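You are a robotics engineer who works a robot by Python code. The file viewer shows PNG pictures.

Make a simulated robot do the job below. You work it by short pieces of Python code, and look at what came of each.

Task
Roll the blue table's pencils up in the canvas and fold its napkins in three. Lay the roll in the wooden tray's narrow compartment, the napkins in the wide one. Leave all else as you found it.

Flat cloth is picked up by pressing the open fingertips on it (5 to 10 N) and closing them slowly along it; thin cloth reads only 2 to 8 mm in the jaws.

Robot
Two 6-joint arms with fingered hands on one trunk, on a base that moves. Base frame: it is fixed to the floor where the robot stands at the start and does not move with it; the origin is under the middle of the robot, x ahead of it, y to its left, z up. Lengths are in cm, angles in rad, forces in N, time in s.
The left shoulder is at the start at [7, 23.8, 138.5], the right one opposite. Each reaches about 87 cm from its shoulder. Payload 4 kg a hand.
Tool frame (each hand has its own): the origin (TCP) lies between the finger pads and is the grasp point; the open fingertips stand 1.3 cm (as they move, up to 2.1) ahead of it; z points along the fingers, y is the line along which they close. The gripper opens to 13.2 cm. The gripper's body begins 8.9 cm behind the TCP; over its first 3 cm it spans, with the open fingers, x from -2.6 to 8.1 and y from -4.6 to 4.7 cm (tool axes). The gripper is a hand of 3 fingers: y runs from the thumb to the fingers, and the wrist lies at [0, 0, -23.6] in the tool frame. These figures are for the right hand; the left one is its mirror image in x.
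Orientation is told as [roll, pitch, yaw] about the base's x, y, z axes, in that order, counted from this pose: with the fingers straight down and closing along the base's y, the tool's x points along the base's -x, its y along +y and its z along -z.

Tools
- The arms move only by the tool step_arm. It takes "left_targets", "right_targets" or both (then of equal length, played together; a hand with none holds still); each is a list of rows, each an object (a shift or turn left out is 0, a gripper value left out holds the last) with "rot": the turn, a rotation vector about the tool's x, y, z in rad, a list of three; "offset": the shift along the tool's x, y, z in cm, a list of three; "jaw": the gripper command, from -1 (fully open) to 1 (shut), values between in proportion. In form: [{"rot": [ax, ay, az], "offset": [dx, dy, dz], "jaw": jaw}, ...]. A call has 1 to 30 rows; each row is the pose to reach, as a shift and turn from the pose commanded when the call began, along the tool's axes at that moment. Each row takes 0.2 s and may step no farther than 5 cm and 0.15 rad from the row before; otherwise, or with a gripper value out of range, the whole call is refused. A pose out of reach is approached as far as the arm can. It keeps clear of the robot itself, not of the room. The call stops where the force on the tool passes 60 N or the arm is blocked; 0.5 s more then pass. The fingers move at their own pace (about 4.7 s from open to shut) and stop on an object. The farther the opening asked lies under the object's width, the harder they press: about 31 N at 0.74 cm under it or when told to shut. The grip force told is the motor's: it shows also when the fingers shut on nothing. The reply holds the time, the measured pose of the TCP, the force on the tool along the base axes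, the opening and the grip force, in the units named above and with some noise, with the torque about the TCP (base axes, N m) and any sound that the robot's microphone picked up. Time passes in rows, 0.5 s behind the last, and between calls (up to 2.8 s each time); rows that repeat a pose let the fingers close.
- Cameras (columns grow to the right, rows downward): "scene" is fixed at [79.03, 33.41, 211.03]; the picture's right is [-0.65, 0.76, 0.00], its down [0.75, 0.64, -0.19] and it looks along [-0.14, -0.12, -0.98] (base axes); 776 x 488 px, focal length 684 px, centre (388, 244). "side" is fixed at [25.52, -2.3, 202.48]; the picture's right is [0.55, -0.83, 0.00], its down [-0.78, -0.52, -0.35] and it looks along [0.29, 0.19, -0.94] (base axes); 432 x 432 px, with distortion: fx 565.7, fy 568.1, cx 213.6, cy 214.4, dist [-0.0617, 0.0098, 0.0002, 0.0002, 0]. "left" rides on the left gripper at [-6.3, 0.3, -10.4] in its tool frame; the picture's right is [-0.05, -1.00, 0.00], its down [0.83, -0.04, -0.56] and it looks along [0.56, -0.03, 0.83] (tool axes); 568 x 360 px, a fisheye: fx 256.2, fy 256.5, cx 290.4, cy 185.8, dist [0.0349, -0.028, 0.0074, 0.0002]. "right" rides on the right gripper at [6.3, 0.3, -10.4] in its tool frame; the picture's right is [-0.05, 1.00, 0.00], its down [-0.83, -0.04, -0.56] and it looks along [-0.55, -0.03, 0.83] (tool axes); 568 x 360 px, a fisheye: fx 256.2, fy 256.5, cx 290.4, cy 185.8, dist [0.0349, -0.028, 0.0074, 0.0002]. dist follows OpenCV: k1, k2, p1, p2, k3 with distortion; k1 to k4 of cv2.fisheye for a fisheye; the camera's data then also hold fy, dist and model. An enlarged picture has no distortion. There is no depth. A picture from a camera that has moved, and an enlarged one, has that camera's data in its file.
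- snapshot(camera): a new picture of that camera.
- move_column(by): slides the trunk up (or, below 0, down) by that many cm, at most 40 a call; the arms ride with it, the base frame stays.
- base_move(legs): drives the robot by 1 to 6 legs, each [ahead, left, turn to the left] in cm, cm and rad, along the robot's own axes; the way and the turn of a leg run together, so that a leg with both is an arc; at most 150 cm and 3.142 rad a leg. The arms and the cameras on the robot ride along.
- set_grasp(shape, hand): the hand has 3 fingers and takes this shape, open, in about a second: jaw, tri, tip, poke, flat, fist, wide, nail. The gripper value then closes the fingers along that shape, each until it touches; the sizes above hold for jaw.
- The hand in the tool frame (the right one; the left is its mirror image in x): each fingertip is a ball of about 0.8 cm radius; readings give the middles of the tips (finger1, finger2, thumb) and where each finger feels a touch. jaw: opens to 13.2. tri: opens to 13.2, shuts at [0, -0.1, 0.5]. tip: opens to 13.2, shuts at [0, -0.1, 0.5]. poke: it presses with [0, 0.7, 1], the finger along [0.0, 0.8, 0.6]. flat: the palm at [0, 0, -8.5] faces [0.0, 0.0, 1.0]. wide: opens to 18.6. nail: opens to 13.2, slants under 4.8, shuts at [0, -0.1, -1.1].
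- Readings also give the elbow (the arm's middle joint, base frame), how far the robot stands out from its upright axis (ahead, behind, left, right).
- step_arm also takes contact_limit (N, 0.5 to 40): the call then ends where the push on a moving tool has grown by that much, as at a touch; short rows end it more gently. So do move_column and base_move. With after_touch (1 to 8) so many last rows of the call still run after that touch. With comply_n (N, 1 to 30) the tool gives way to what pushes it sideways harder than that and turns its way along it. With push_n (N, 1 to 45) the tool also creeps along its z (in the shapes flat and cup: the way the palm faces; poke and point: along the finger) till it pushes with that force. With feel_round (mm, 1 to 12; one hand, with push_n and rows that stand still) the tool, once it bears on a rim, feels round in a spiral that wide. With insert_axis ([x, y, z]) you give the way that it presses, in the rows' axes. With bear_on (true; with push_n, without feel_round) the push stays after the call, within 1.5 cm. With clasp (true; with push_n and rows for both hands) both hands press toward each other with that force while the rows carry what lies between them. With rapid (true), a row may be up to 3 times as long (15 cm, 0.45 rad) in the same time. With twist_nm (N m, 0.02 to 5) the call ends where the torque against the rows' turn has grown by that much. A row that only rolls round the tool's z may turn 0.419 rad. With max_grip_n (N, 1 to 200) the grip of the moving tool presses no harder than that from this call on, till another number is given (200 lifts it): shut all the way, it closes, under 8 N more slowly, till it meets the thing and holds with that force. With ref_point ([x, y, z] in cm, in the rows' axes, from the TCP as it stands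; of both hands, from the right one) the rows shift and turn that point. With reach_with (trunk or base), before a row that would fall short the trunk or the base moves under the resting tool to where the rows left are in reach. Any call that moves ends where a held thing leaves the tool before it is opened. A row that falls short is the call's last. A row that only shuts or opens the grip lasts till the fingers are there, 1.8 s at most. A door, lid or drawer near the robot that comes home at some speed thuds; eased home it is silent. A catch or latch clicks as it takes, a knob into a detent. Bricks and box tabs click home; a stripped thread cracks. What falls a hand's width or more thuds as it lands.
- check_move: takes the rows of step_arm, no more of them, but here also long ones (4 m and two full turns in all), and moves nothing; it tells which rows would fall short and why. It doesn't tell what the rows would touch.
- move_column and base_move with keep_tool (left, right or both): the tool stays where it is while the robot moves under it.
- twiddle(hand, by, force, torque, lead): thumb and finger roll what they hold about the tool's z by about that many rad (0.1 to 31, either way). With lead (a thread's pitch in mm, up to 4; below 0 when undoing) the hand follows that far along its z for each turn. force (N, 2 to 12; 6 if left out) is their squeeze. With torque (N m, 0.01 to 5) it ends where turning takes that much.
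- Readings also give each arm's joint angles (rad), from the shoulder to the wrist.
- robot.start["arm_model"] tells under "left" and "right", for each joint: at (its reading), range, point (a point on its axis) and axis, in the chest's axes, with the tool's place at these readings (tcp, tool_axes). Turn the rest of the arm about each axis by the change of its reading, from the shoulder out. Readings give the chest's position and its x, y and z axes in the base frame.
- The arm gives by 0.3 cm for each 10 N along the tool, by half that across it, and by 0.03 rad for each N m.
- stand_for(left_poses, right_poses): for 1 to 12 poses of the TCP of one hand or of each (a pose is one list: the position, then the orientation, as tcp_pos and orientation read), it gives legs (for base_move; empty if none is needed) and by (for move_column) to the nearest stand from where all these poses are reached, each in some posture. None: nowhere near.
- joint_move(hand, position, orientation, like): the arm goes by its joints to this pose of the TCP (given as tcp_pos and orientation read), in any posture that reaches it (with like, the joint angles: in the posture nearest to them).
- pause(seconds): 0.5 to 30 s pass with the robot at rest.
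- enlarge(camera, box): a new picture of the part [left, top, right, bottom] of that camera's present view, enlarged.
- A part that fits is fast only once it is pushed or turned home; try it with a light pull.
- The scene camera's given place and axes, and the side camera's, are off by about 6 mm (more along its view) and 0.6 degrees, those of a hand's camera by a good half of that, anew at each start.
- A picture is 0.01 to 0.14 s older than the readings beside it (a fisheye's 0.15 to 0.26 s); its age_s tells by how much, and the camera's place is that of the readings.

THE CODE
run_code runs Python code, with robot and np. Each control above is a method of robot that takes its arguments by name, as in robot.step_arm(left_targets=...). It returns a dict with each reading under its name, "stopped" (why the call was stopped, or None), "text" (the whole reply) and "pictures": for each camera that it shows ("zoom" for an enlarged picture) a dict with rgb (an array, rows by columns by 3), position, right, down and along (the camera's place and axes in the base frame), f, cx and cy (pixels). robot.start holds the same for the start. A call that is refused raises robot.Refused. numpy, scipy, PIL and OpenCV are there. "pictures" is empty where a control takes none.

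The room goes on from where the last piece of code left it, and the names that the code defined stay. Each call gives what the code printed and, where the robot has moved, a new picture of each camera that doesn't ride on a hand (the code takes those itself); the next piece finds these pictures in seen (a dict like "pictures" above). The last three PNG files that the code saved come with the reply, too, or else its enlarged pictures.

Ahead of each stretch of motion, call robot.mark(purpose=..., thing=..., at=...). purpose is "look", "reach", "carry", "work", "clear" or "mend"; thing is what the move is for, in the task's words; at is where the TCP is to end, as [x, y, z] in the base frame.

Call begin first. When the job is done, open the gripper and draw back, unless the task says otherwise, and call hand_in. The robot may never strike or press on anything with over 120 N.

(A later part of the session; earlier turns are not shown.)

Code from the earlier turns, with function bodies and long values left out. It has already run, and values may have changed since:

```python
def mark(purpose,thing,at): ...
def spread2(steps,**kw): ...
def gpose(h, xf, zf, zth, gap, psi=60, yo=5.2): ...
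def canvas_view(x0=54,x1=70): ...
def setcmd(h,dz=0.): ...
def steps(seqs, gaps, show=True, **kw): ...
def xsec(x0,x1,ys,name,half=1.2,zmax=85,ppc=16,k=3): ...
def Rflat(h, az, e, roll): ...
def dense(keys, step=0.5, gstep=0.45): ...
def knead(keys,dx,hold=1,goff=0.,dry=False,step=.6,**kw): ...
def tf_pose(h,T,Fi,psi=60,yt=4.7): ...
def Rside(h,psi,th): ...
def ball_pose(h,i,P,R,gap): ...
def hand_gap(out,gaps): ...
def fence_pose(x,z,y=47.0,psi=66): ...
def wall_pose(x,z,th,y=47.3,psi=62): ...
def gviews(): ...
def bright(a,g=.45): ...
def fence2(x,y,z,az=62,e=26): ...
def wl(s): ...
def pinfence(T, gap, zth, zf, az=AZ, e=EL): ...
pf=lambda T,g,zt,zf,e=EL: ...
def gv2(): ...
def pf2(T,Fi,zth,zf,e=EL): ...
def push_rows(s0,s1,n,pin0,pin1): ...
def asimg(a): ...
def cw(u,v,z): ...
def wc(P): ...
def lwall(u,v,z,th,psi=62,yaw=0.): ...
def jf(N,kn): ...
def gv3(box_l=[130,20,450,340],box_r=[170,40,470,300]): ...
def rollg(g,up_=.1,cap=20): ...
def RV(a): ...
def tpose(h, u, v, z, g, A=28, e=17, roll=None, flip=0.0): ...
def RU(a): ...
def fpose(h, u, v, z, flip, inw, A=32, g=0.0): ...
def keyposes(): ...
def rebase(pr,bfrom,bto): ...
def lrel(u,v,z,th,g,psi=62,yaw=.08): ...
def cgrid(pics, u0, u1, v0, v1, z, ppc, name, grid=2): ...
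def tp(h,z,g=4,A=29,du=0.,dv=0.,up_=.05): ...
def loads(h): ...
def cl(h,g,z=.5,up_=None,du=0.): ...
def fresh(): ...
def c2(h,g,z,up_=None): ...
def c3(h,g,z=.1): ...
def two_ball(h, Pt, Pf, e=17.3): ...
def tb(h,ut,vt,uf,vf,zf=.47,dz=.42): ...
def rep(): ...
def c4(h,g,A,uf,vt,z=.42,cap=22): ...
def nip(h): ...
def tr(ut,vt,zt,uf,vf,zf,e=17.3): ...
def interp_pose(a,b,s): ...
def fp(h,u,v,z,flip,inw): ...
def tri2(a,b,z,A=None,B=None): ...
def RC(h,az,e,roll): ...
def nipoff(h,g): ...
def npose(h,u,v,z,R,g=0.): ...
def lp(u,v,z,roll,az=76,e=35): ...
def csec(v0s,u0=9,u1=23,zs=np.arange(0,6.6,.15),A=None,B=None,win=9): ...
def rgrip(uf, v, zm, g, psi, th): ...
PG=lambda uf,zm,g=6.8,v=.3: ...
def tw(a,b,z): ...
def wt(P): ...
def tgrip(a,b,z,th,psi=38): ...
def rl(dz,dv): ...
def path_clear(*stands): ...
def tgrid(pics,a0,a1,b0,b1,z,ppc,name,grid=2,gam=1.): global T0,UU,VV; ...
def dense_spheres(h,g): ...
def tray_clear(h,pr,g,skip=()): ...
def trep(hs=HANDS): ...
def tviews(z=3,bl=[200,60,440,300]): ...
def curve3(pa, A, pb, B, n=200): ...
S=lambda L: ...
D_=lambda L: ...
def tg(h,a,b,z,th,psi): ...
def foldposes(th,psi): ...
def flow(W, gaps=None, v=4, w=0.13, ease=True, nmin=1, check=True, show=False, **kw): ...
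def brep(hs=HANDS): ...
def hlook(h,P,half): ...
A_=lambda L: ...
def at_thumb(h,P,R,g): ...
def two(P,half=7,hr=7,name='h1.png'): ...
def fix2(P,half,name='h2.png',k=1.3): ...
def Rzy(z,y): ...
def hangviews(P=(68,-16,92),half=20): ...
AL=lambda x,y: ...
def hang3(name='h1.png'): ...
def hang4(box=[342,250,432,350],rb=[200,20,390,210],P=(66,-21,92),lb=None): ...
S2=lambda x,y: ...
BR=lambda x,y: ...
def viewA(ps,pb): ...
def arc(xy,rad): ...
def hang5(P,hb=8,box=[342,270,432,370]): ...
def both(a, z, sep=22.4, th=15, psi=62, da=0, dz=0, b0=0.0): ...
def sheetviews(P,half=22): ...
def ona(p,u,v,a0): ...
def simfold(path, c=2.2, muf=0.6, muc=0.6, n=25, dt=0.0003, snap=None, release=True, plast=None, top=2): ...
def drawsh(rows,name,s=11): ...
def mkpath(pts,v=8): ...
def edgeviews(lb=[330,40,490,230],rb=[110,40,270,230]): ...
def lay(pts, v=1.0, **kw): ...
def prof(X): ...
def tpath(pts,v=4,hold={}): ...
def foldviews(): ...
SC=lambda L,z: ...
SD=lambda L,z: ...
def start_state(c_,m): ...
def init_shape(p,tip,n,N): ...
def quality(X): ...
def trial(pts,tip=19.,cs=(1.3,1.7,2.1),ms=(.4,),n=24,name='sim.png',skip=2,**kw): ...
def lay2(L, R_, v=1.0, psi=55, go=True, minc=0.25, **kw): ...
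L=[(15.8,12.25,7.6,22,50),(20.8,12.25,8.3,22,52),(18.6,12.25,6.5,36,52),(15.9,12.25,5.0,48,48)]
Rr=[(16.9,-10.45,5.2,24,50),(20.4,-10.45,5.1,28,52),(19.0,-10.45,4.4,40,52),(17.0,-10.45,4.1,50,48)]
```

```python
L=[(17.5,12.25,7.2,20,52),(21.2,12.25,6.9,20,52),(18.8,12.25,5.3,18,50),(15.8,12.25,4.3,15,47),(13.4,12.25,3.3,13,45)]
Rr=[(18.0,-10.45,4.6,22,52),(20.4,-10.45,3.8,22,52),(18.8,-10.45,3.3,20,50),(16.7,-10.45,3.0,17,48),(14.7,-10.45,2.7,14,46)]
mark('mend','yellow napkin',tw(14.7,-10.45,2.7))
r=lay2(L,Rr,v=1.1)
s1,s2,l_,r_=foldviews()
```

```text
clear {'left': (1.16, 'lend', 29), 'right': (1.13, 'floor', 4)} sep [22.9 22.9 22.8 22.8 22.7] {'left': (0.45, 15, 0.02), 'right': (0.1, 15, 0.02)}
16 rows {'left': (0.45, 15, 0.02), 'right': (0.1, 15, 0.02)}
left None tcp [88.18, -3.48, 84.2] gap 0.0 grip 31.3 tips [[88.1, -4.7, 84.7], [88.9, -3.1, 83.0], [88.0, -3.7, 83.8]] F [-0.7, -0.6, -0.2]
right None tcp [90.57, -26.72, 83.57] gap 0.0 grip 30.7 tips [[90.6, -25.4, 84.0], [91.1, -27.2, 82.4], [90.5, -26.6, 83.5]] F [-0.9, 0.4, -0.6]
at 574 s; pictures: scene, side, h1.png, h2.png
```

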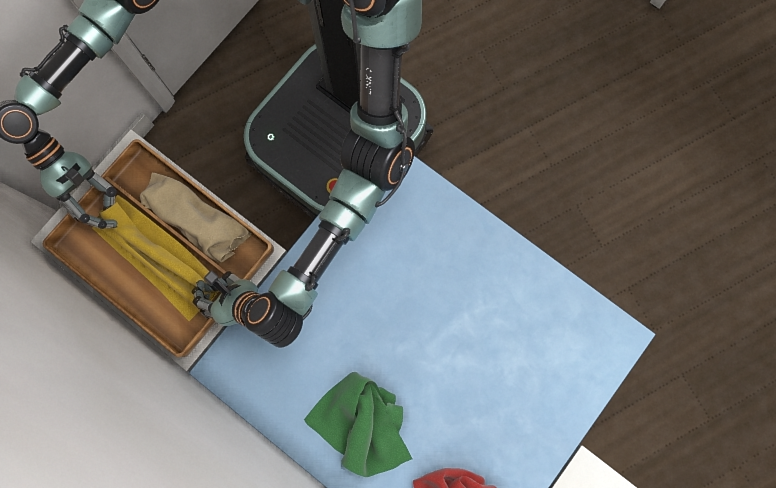

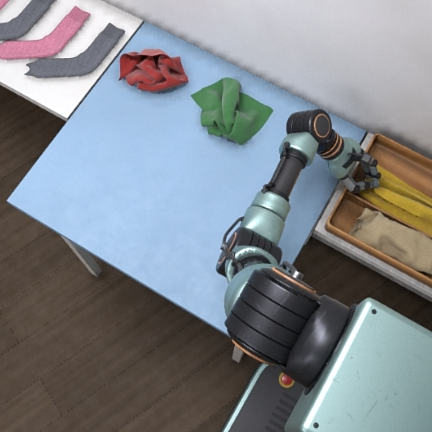

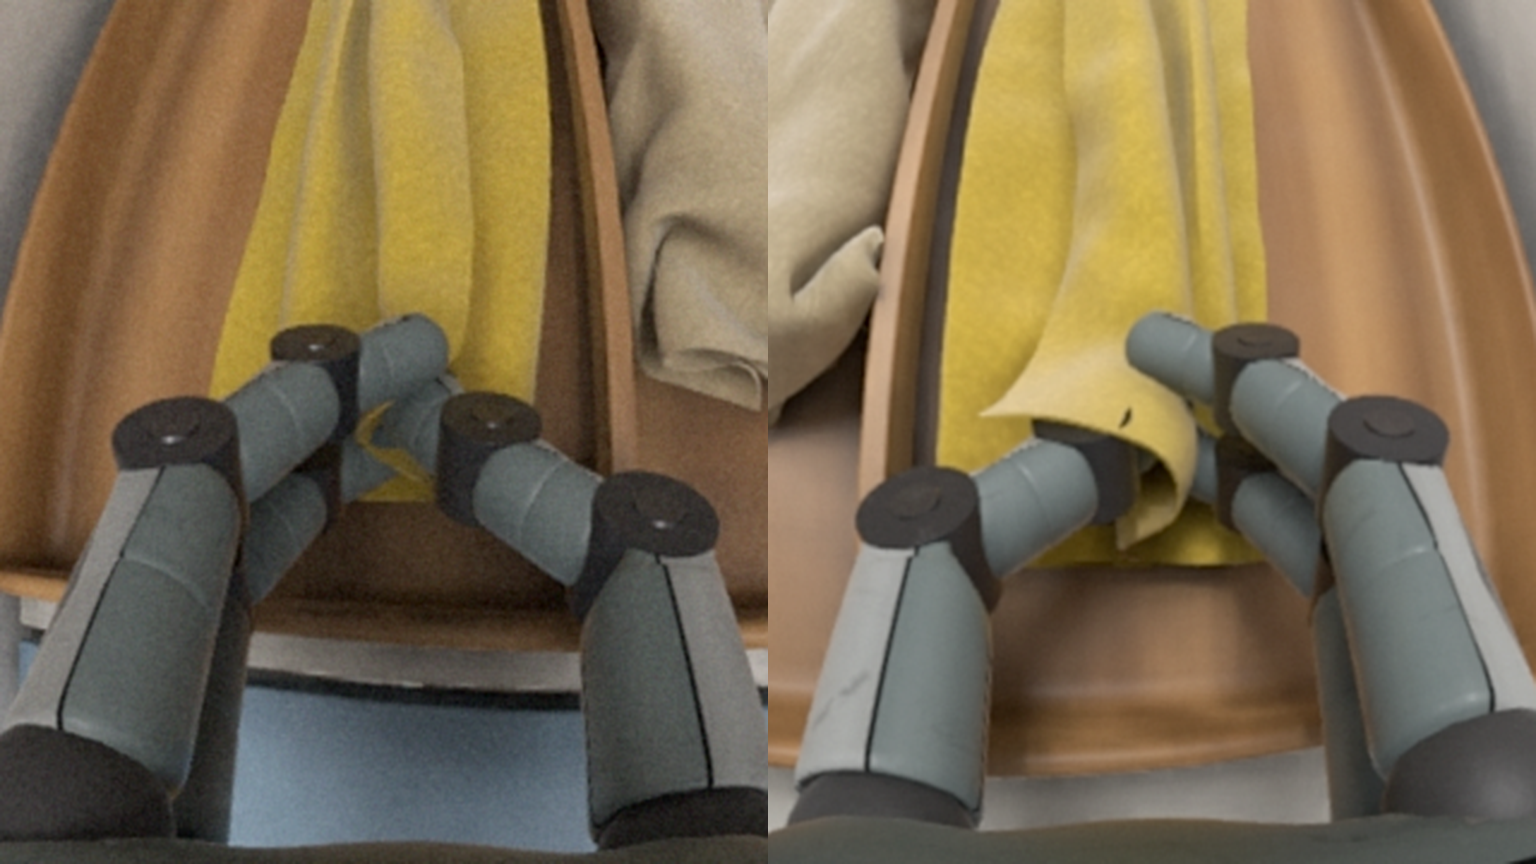

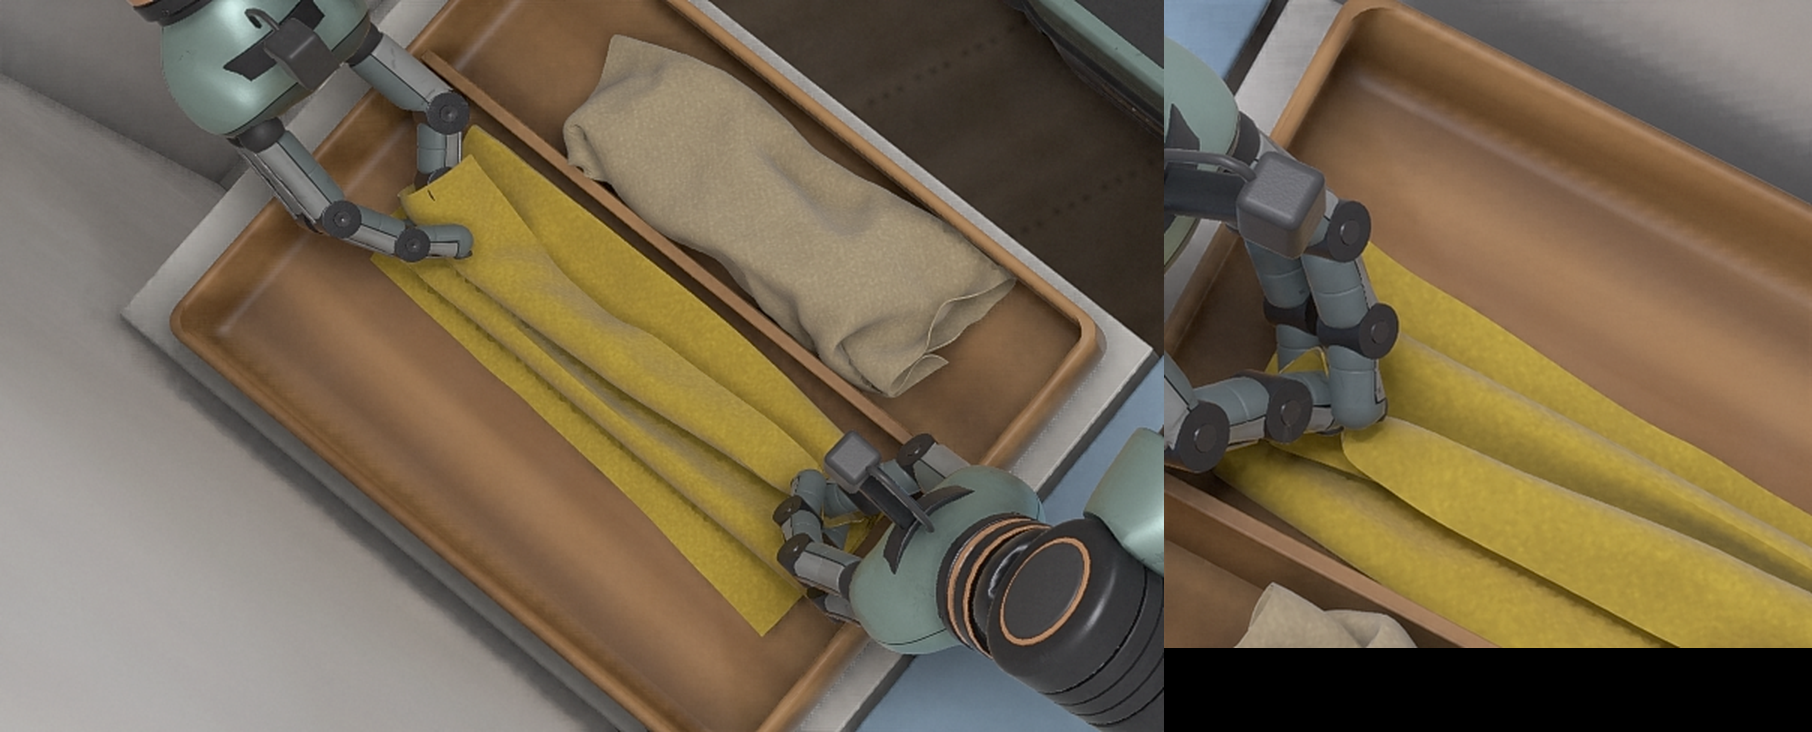

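```python
print('fold2',SC([(410,262),(520,360),(660,475),(780,578)],.8))
def seqL(off):
    P=[(14,19.3,24),(14,19.29,24),(14.1,17.45,20),(16.8,14.85,16),(19.6,11.95,12),(20.5,9.3,8),(17.4,7.2,22),(14.6,5.6,30),(13.3,4.4,22),(12.6,3.3,15),(15.8,7.6,22),(20.8,8.3,22),(18.6,6.5,36),(15.9,5.1,42),(14.1,5.8,22),(17.5,7.2,20),(21.2,6.9,20),(18.8,5.3,18),(15.8,4.3,15),(13.4,3.3,13)]
    return [(a_,z_,t+off) for a_,z_,t in P]
def f2(X):
    a=X[:,0]; i1=int(a[:15].argmin()); j=i1+1
    while j<len(a)-2 and a[j+1]>a[j]: j+=1
    return round(float(a[i1]),1),round(float(a[j]),1)
R_=[]
for c_,off,pl in [(1.2,-50,None),(1.2,-80,None),(1.5,-50,None),(1.5,-80,None),(1.5,-65,.5)]:
    sh=simfold2(tpath(seqL(off),v=6,hold={1:.4,4:.3,7:.3,9:.3,13:.3,14:.3}),tip=20.,c=c_,muf=.4,muc=.5,n=26,top=1,release=False,plast=pl)
    print(c_,off,pl,[f2(sh[i]) for i in (7,9,13,14,19)]); R_.append([sh[i] for i in (4,5,7,9,11,13,16,19)])
drawsh(R_,'sim.png')
```

```text
fold2 [[16.9, -11.8], [17.2, -4.5], [17.3, 4.4], [17.5, 12.1]]
1.2 -50 None [(12.0, 20.1), (12.0, 19.7), (12.0, 21.1), (12.0, 19.8), (12.0, 20.1)]
1.2 -80 None [(12.0, 20.0), (12.0, 19.6), (12.0, 21.0), (12.0, 19.7), (12.0, 20.0)]
1.5 -50 None [(12.0, 20.1), (12.0, 19.4), (12.0, 21.1), (12.0, 19.9), (12.0, 19.9)]
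1.5 -80 None [(12.0, 19.9), (12.0, 19.2), (12.0, 20.8), (12.0, 19.7), (12.0, 19.8)]
1.5 -65 0.5 [(11.0, 20.0), (11.0, 19.6), (11.0, 20.9), (11.0, 19.5), (11.0, 19.8)]
at 574 s; pictures: sim.png
```

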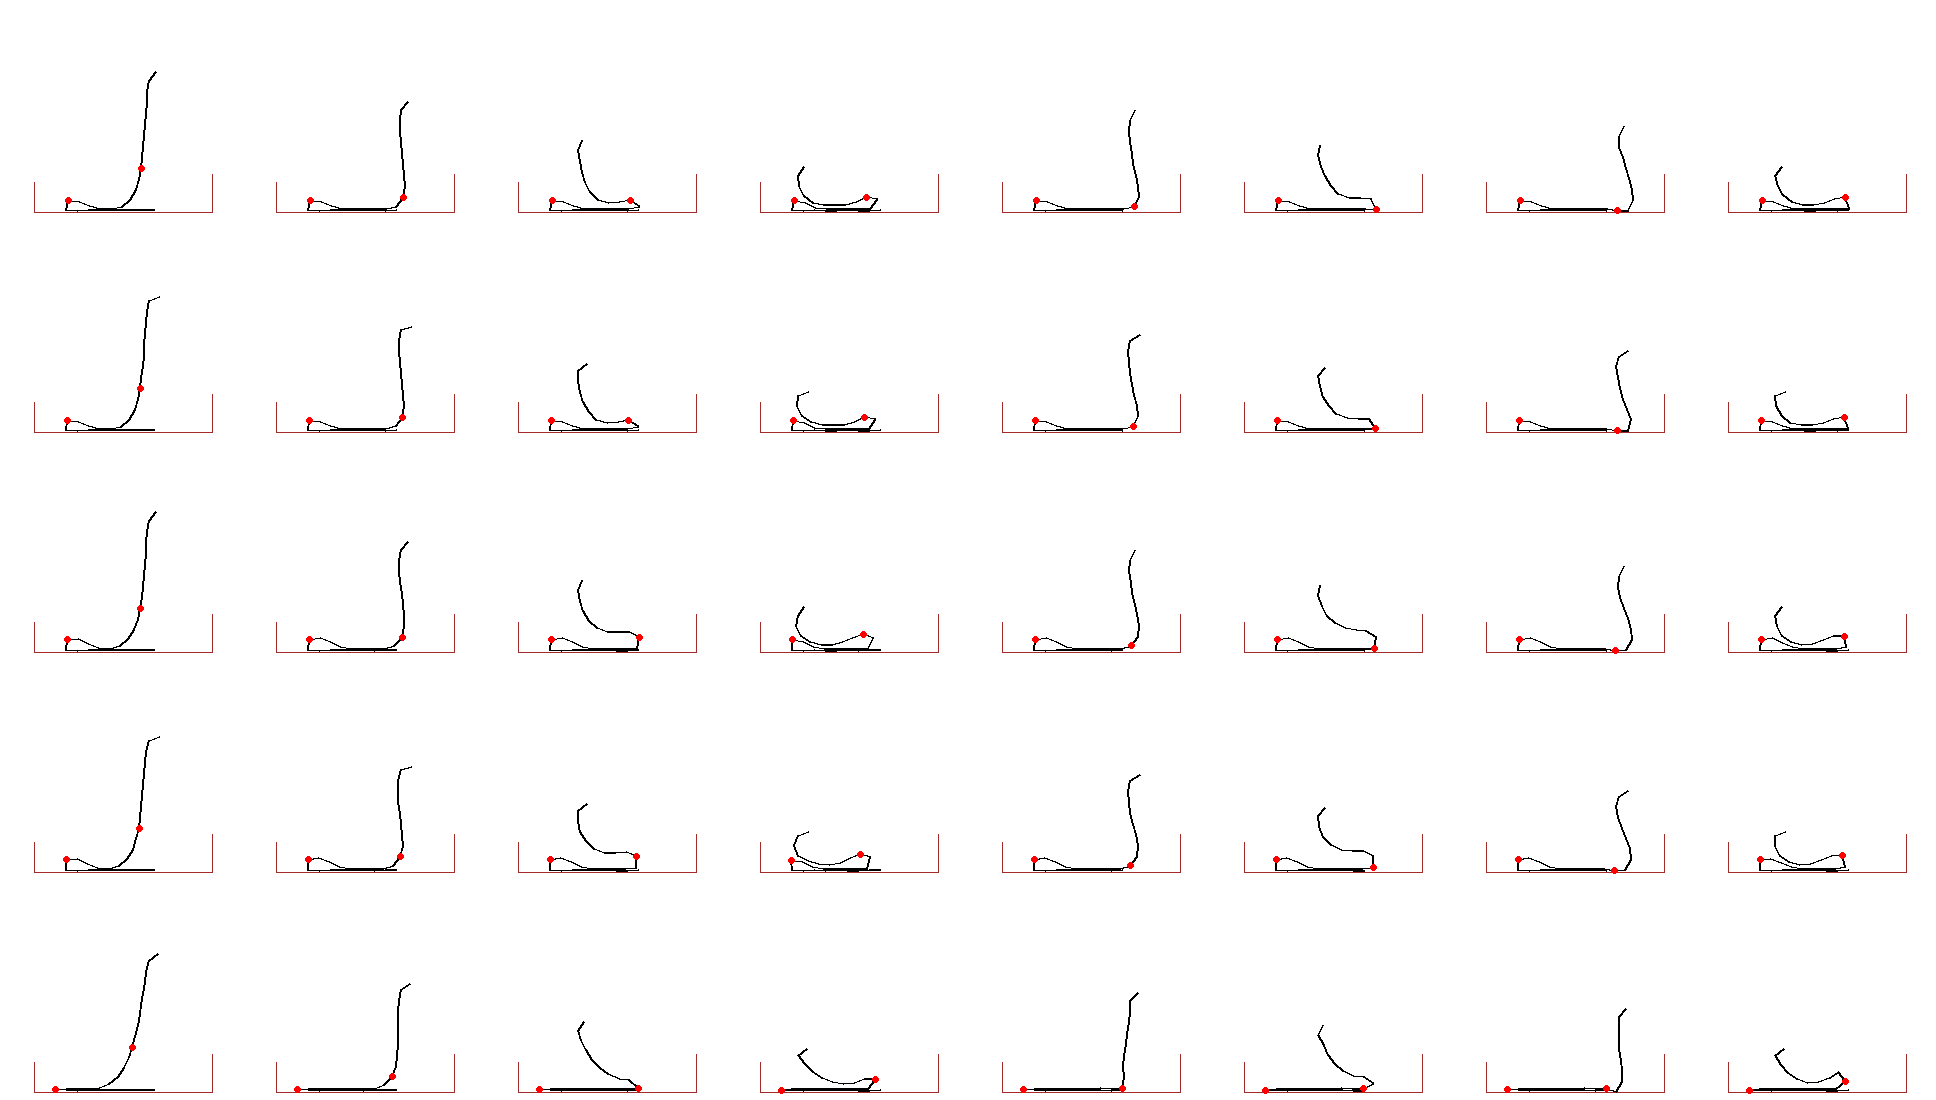

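```python
mark('mend','yellow napkin',tw(18.2,-10.45,10.4))
r=lay2([(15,12.25,8,22,50),(19.2,12.25,13.3,35,55)],[(15.7,-10.45,6,22,50),(18.2,-10.45,10.4,35,55)],v=1.5)
s1,s2,l_,r_=foldviews()
```

```text
clear {'left': (1.71, 'lend', 29), 'right': (1.53, 'div', 11)} sep [22.8 22.9] {'left': (0.46, 0, 0.01), 'right': (0.1, 0, 0.02)}
9 rows {'left': (0.46, 0, 0.01), 'right': (0.1, 0, 0.02)}
left None tcp [93.9, -3.19, 94.14] gap 0.0 grip 30.8 tips [[93.6, -4.3, 94.7], [95.1, -3.1, 93.2], [93.9, -3.5, 93.8]] F [-1.1, -0.2, -0.3]
right None tcp [94.04, -26.56, 91.22] gap 0.0 grip 31.1 tips [[93.8, -25.4, 91.8], [95.0, -26.8, 90.3], [94.0, -26.4, 91.1]] F [-0.5, -0.1, -0.6]
at 577 s; pictures: scene, side, h1.png, h2.png
```

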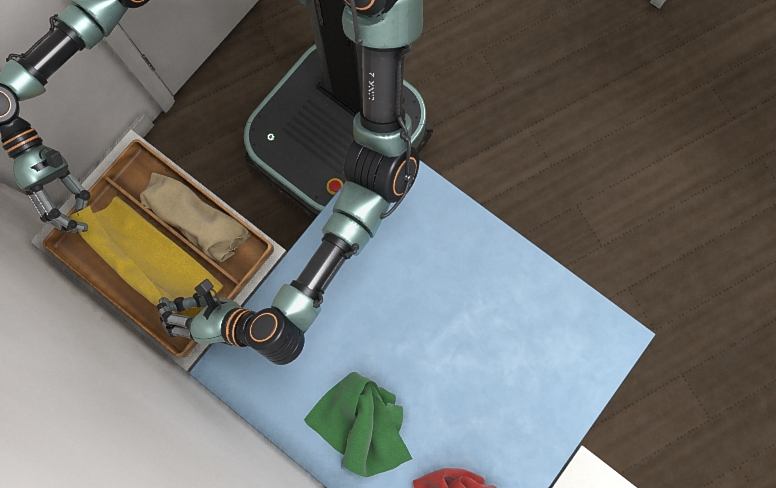

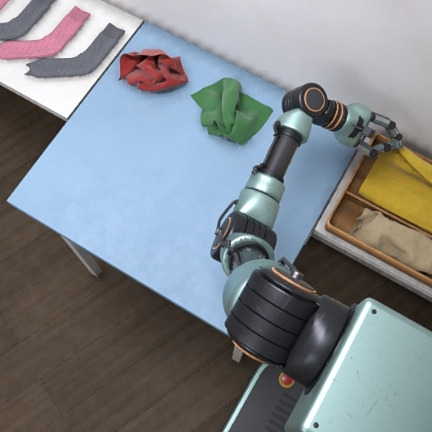

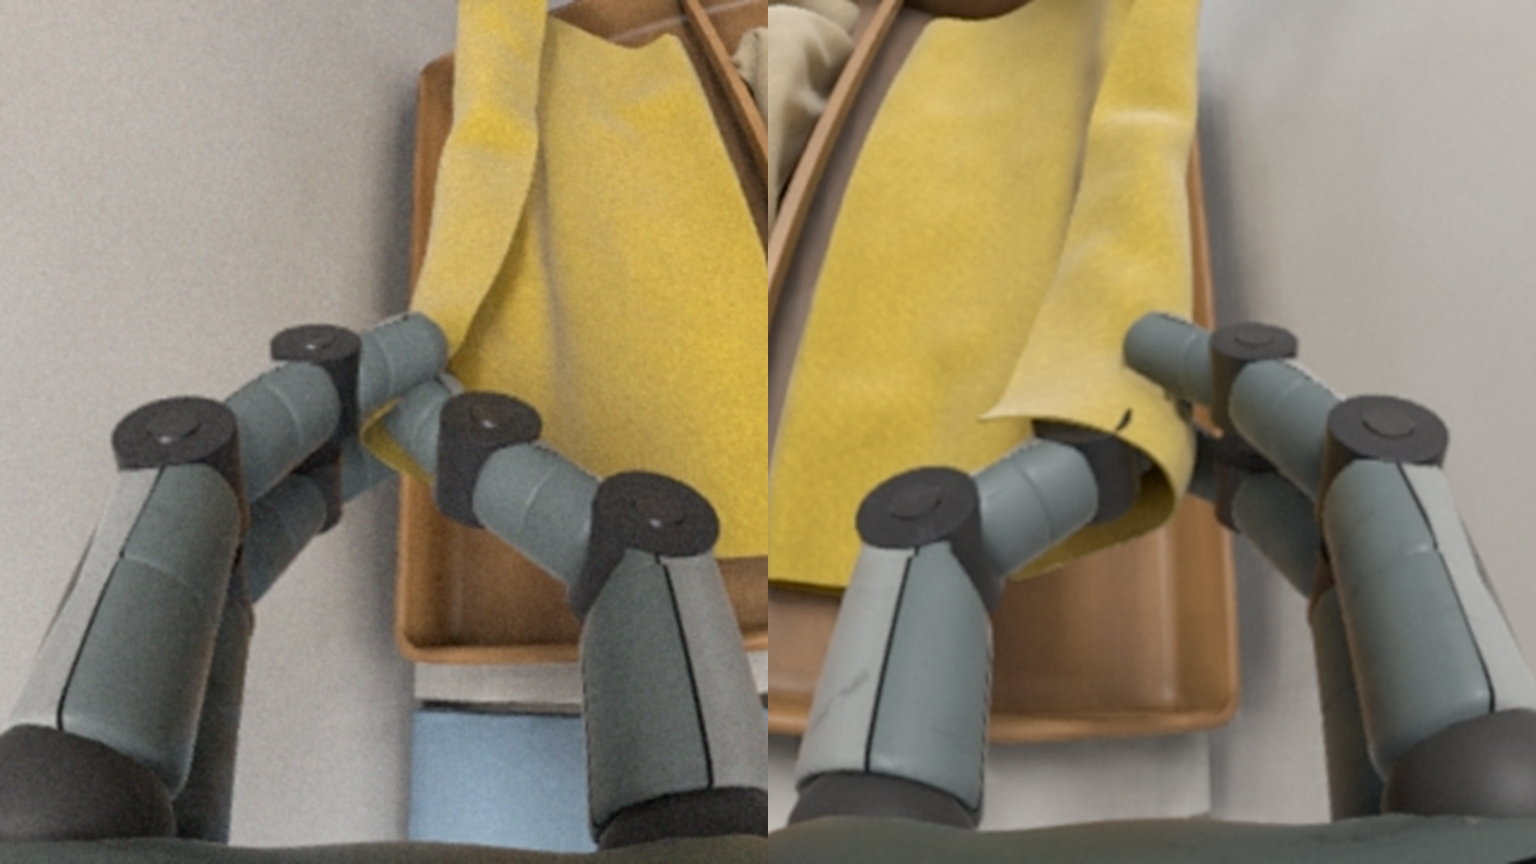

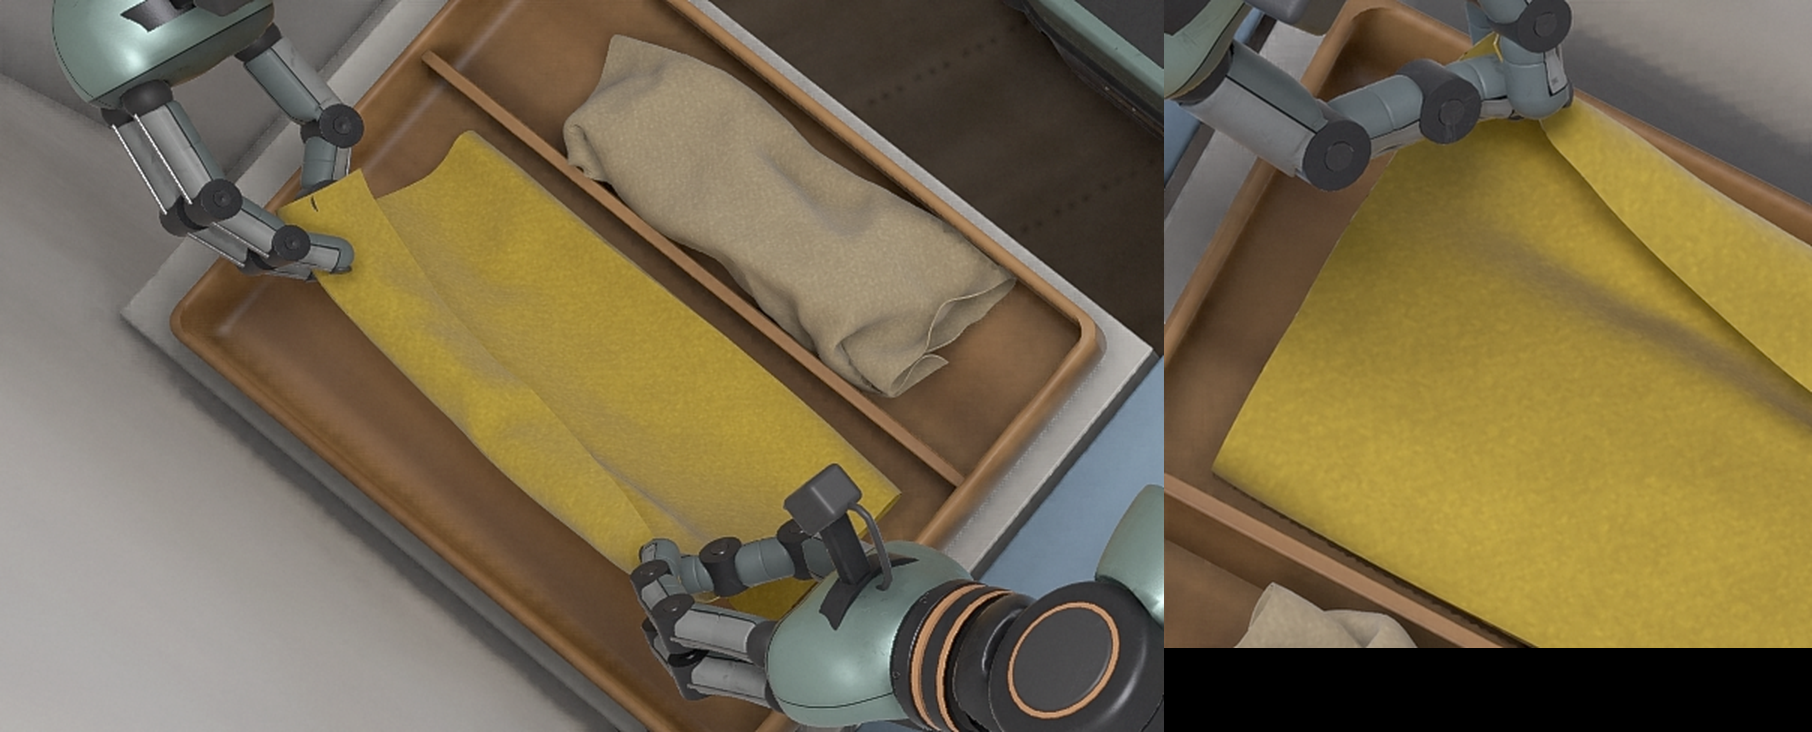

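```python
L=[(22.0,12.25,9.0,40,50),(22.9,12.2,5.6,40,45),(21.4,12.25,7.4,38,48),(19.0,12.25,7.9,36,50),(16.4,12.25,6.7,35,48)]
Rr=[(21.0,-10.45,6.4,40,52),(22.2,-10.45,3.7,42,48),(20.9,-10.45,4.9,40,50),(19.0,-10.45,5.4,38,52),(17.0,-10.45,4.8,36,52)]
mark('work','yellow napkin',tw(17,-10.45,4.8))
r=lay2(L,Rr,v=1.1)
s1,s2,l_,r_=foldviews()
```

```text
clear {'left': (1.29, 'lend', 11), 'right': (1.09, 'far', 4)} sep [22.9 22.7 22.8 22.8 22.8] {'left': (0.44, 7, 0.02), 'right': (0.12, 15, 0.02)}
16 rows {'left': (0.44, 7, 0.02), 'right': (0.12, 15, 0.02)}
left None tcp [91.05, -3.38, 87.57] gap 0.0 grip 30.8 tips [[90.8, -4.6, 88.0], [92.3, -3.0, 86.7], [90.9, -3.7, 87.3]] F [-0.9, -0.3, -0.2]
right None tcp [92.83, -26.63, 85.59] gap 0.0 grip 31.4 tips [[92.6, -25.4, 86.1], [93.8, -27.0, 84.7], [92.8, -26.5, 85.5]] F [-0.5, 0.0, -0.6]
at 581 s; pictures: scene, side, h1.png, h2.png
```

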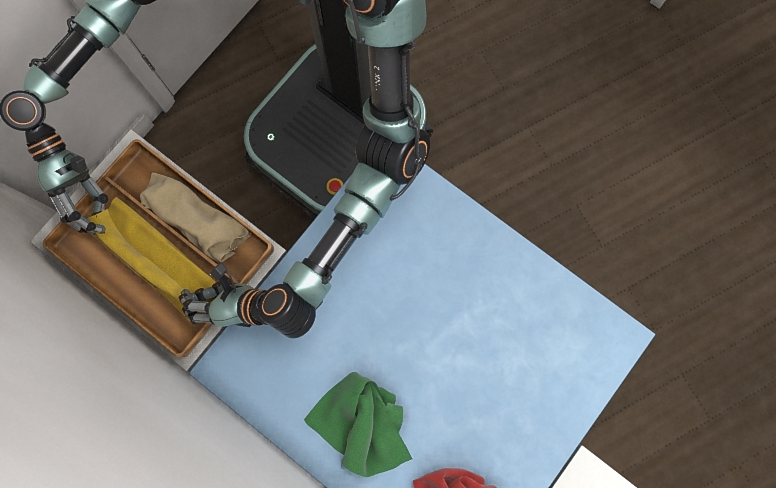

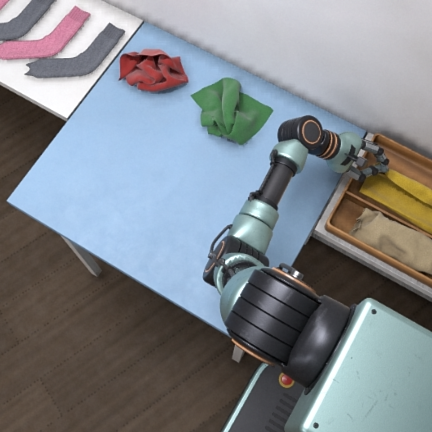

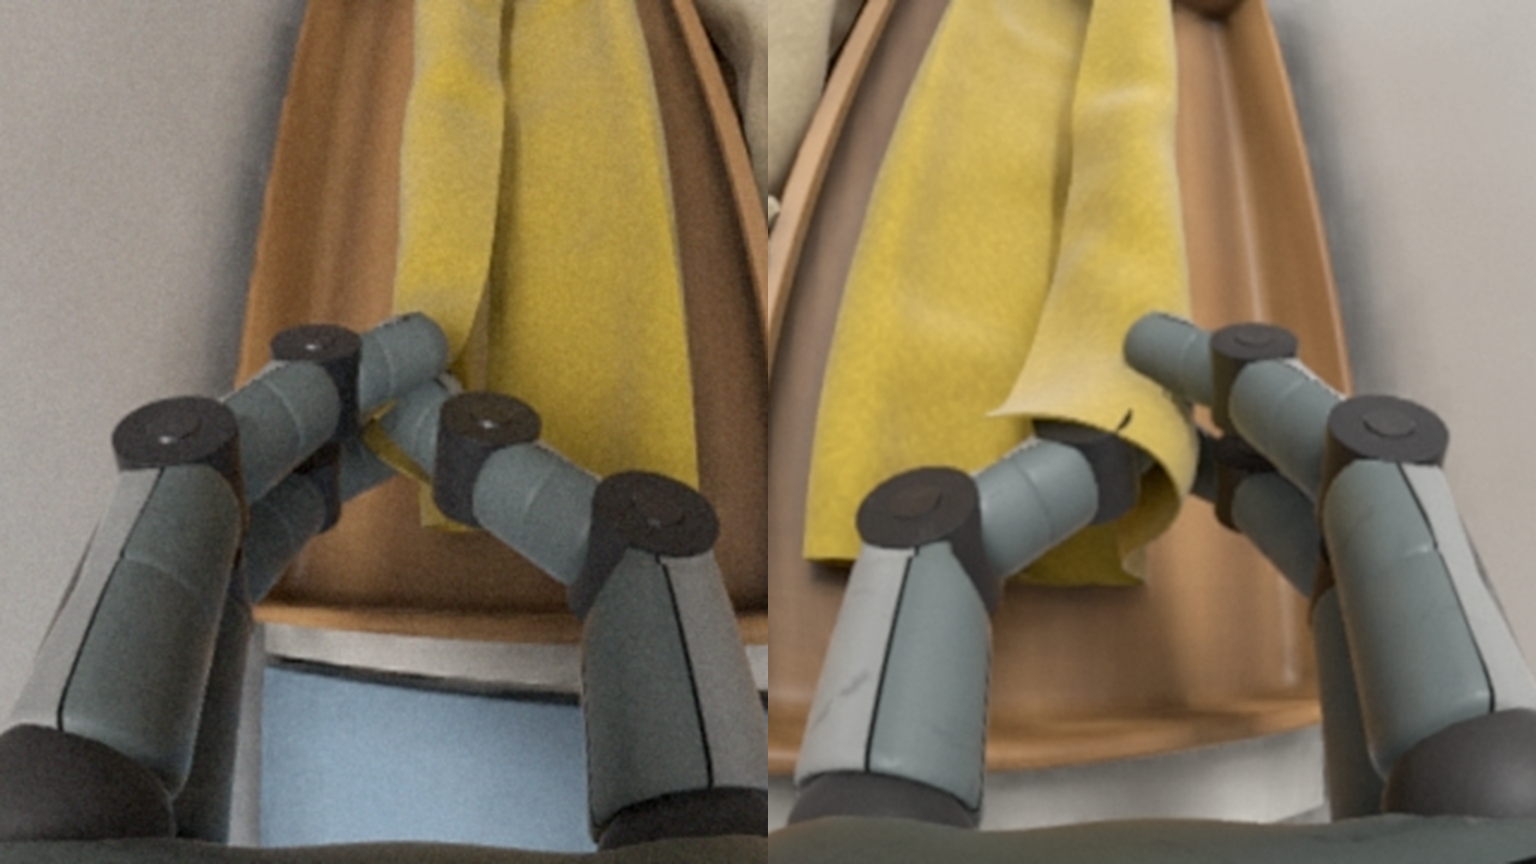

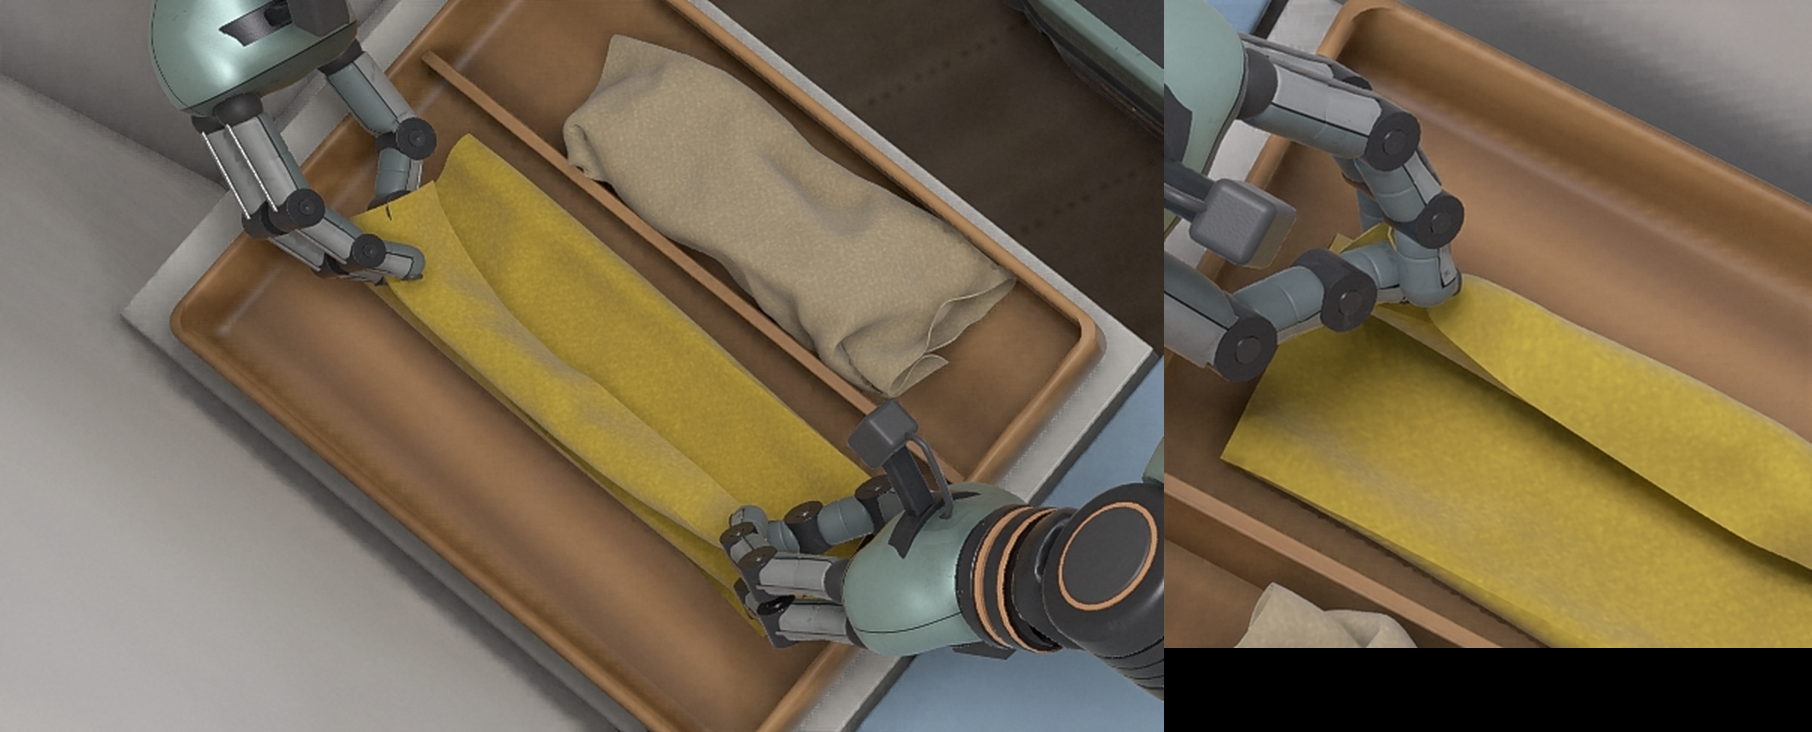

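```python
print('fold2',SC([(400,300),(520,398),(640,505),(738,590)],.6),'fold1',SC([(468,133),(620,250),(760,372),(860,465)],.8))
r=lay2([(14.6,12.25,5.6,30,47),(13.4,12.25,4.4,26,45)],[(15.7,-10.45,4.2,32,50),(14.7,-10.45,3.5,27,48)],v=.7)
s1,s2,l_,r_=foldviews()
```

```text
fold2 [[18.6, -11.1], [18.6, -3.3], [19.0, 4.6], [19.2, 10.8]] fold1 [[10.4, -13.9], [10.3, -4.3], [10.7, 4.9], [11.2, 11.6]]
clear {'left': (1.25, 'lend', 11), 'right': (0.67, 'div', 11)} sep [22.8 22.8] {'left': (0.48, 6, 0.01), 'right': (0.1, 6, 0.02)}
7 rows {'left': (0.48, 6, 0.01), 'right': (0.1, 6, 0.02)}
left None tcp [88.08, -3.51, 85.26] gap 0.0 grip 30.5 tips [[87.9, -4.7, 85.7], [89.1, -3.1, 84.3], [87.9, -3.9, 85.0]] F [-1.1, -0.4, -0.3]
right None tcp [90.57, -26.67, 84.31] gap 0.0 grip 30.8 tips [[90.4, -25.4, 84.8], [91.4, -27.1, 83.3], [90.5, -26.5, 84.2]] F [-0.6, 0.0, -0.3]
at 586 s; pictures: scene, side, h1.png, h2.png
```

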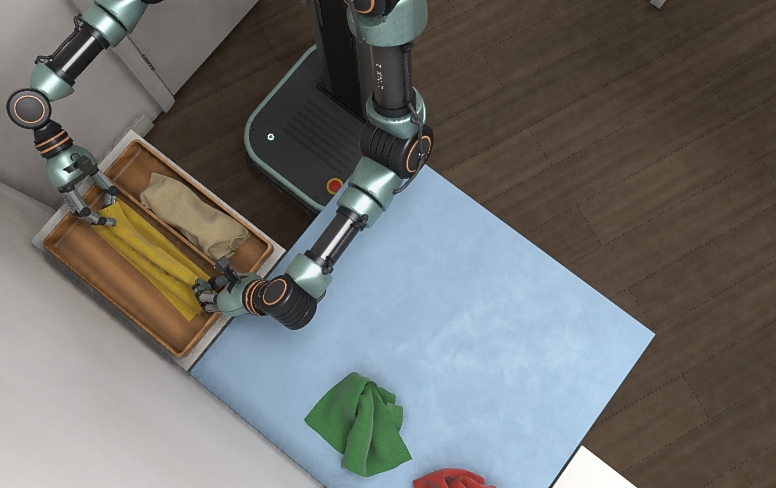

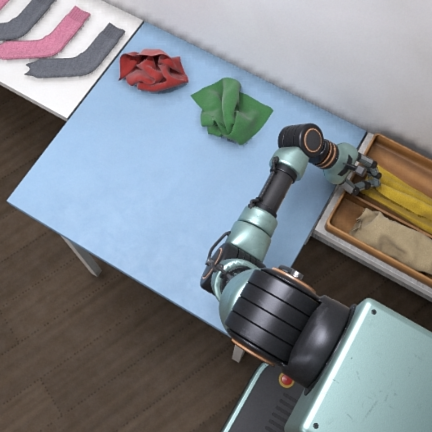

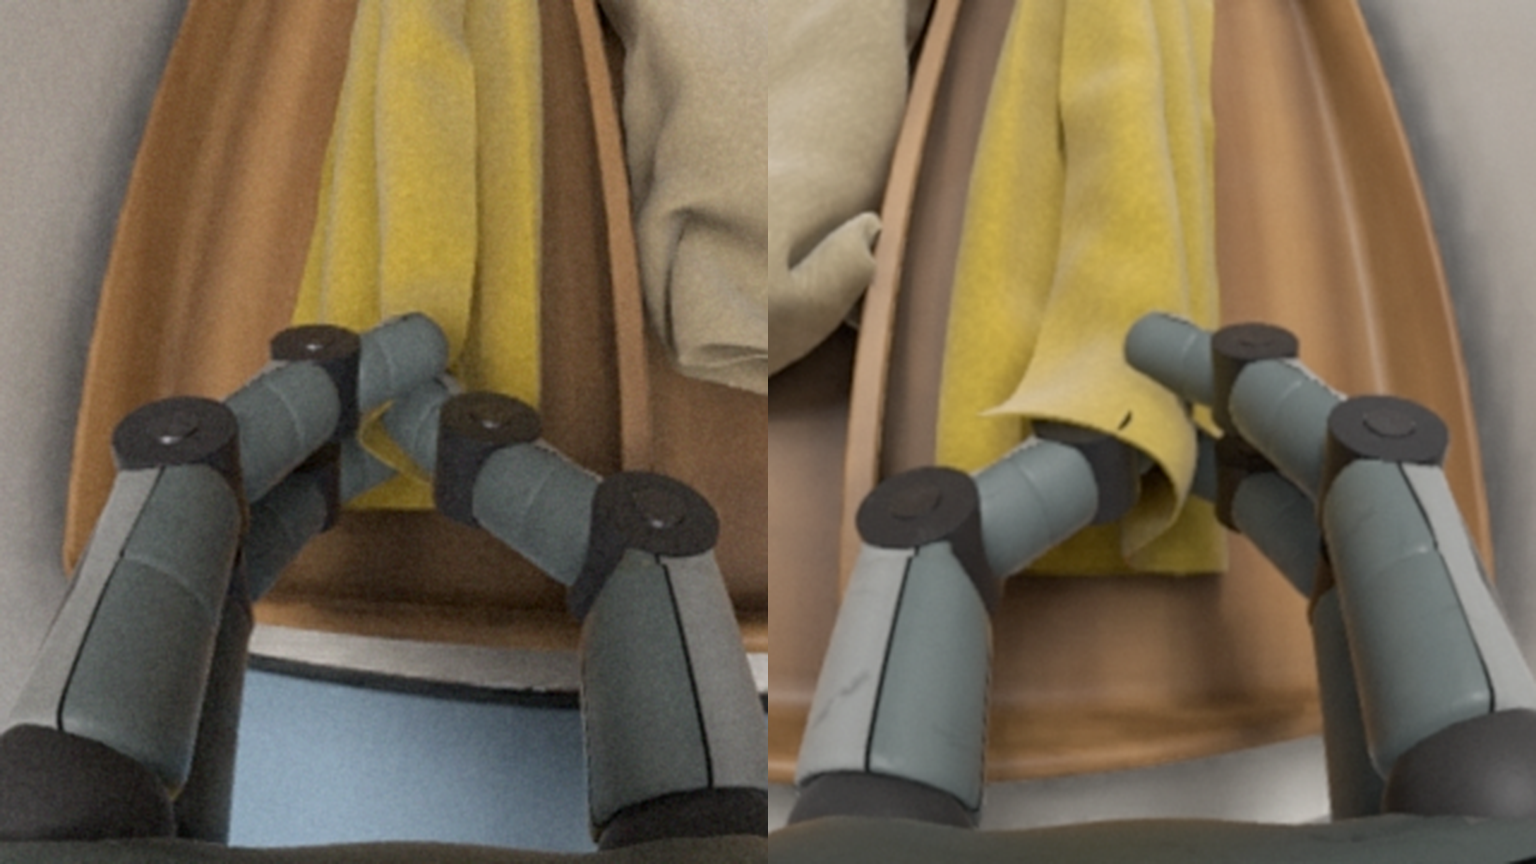

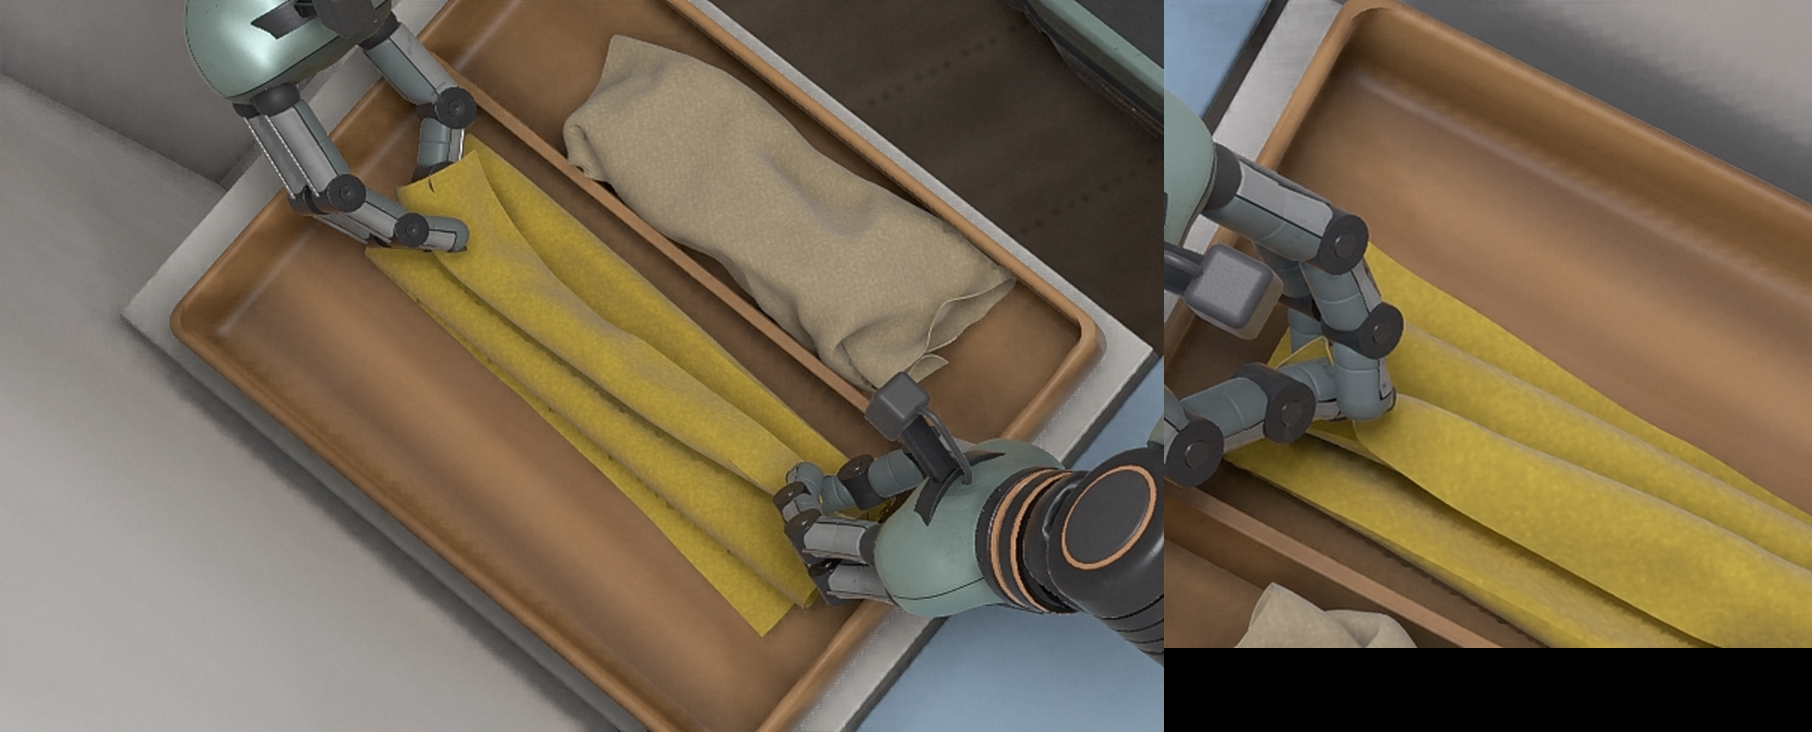

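```python
L=[(16.5,12.25,7.8,30,48),(21.4,12.25,7.6,34,50),(18.8,12.25,6.0,26,47),(16.6,12.25,4.1,19,44),(15.5,12.25,3.0,14,42)]
Rr=[(17.3,-10.45,5.6,32,50),(21.0,-10.45,4.9,36,52),(19.0,-10.45,4.5,32,51),(17.4,-10.45,3.9,27,50),(16.4,-10.45,3.4,24,48)]
mark('mend','yellow napkin',tw(16.4,-10.45,3.4))
r=lay2(L,Rr,v=1.1)
s1,s2,l_,r_=foldviews()
```

```text
clear {'left': (1.12, 'lend', 29), 'right': (1.07, 'div', 11)} sep [22.8 22.9 22.8 22.7 22.7] {'left': (0.43, 16, 0.02), 'right': (0.1, 0, 0.02)}
17 rows {'left': (0.43, 16, 0.02), 'right': (0.1, 0, 0.02)}
left None tcp [90.26, -3.44, 83.95] gap 0.0 grip 31.2 tips [[90.2, -4.7, 84.4], [90.9, -2.9, 82.8], [90.0, -3.8, 83.7]] F [-0.9, -0.8, 0.0]
right None tcp [92.25, -26.61, 84.23] gap 0.0 grip 31.3 tips [[92.1, -25.4, 84.7], [93.0, -27.0, 83.2], [92.2, -26.5, 84.1]] F [-0.1, 0.1, -0.4]
at 590 s; pictures: scene, side, h1.png, h2.png
```

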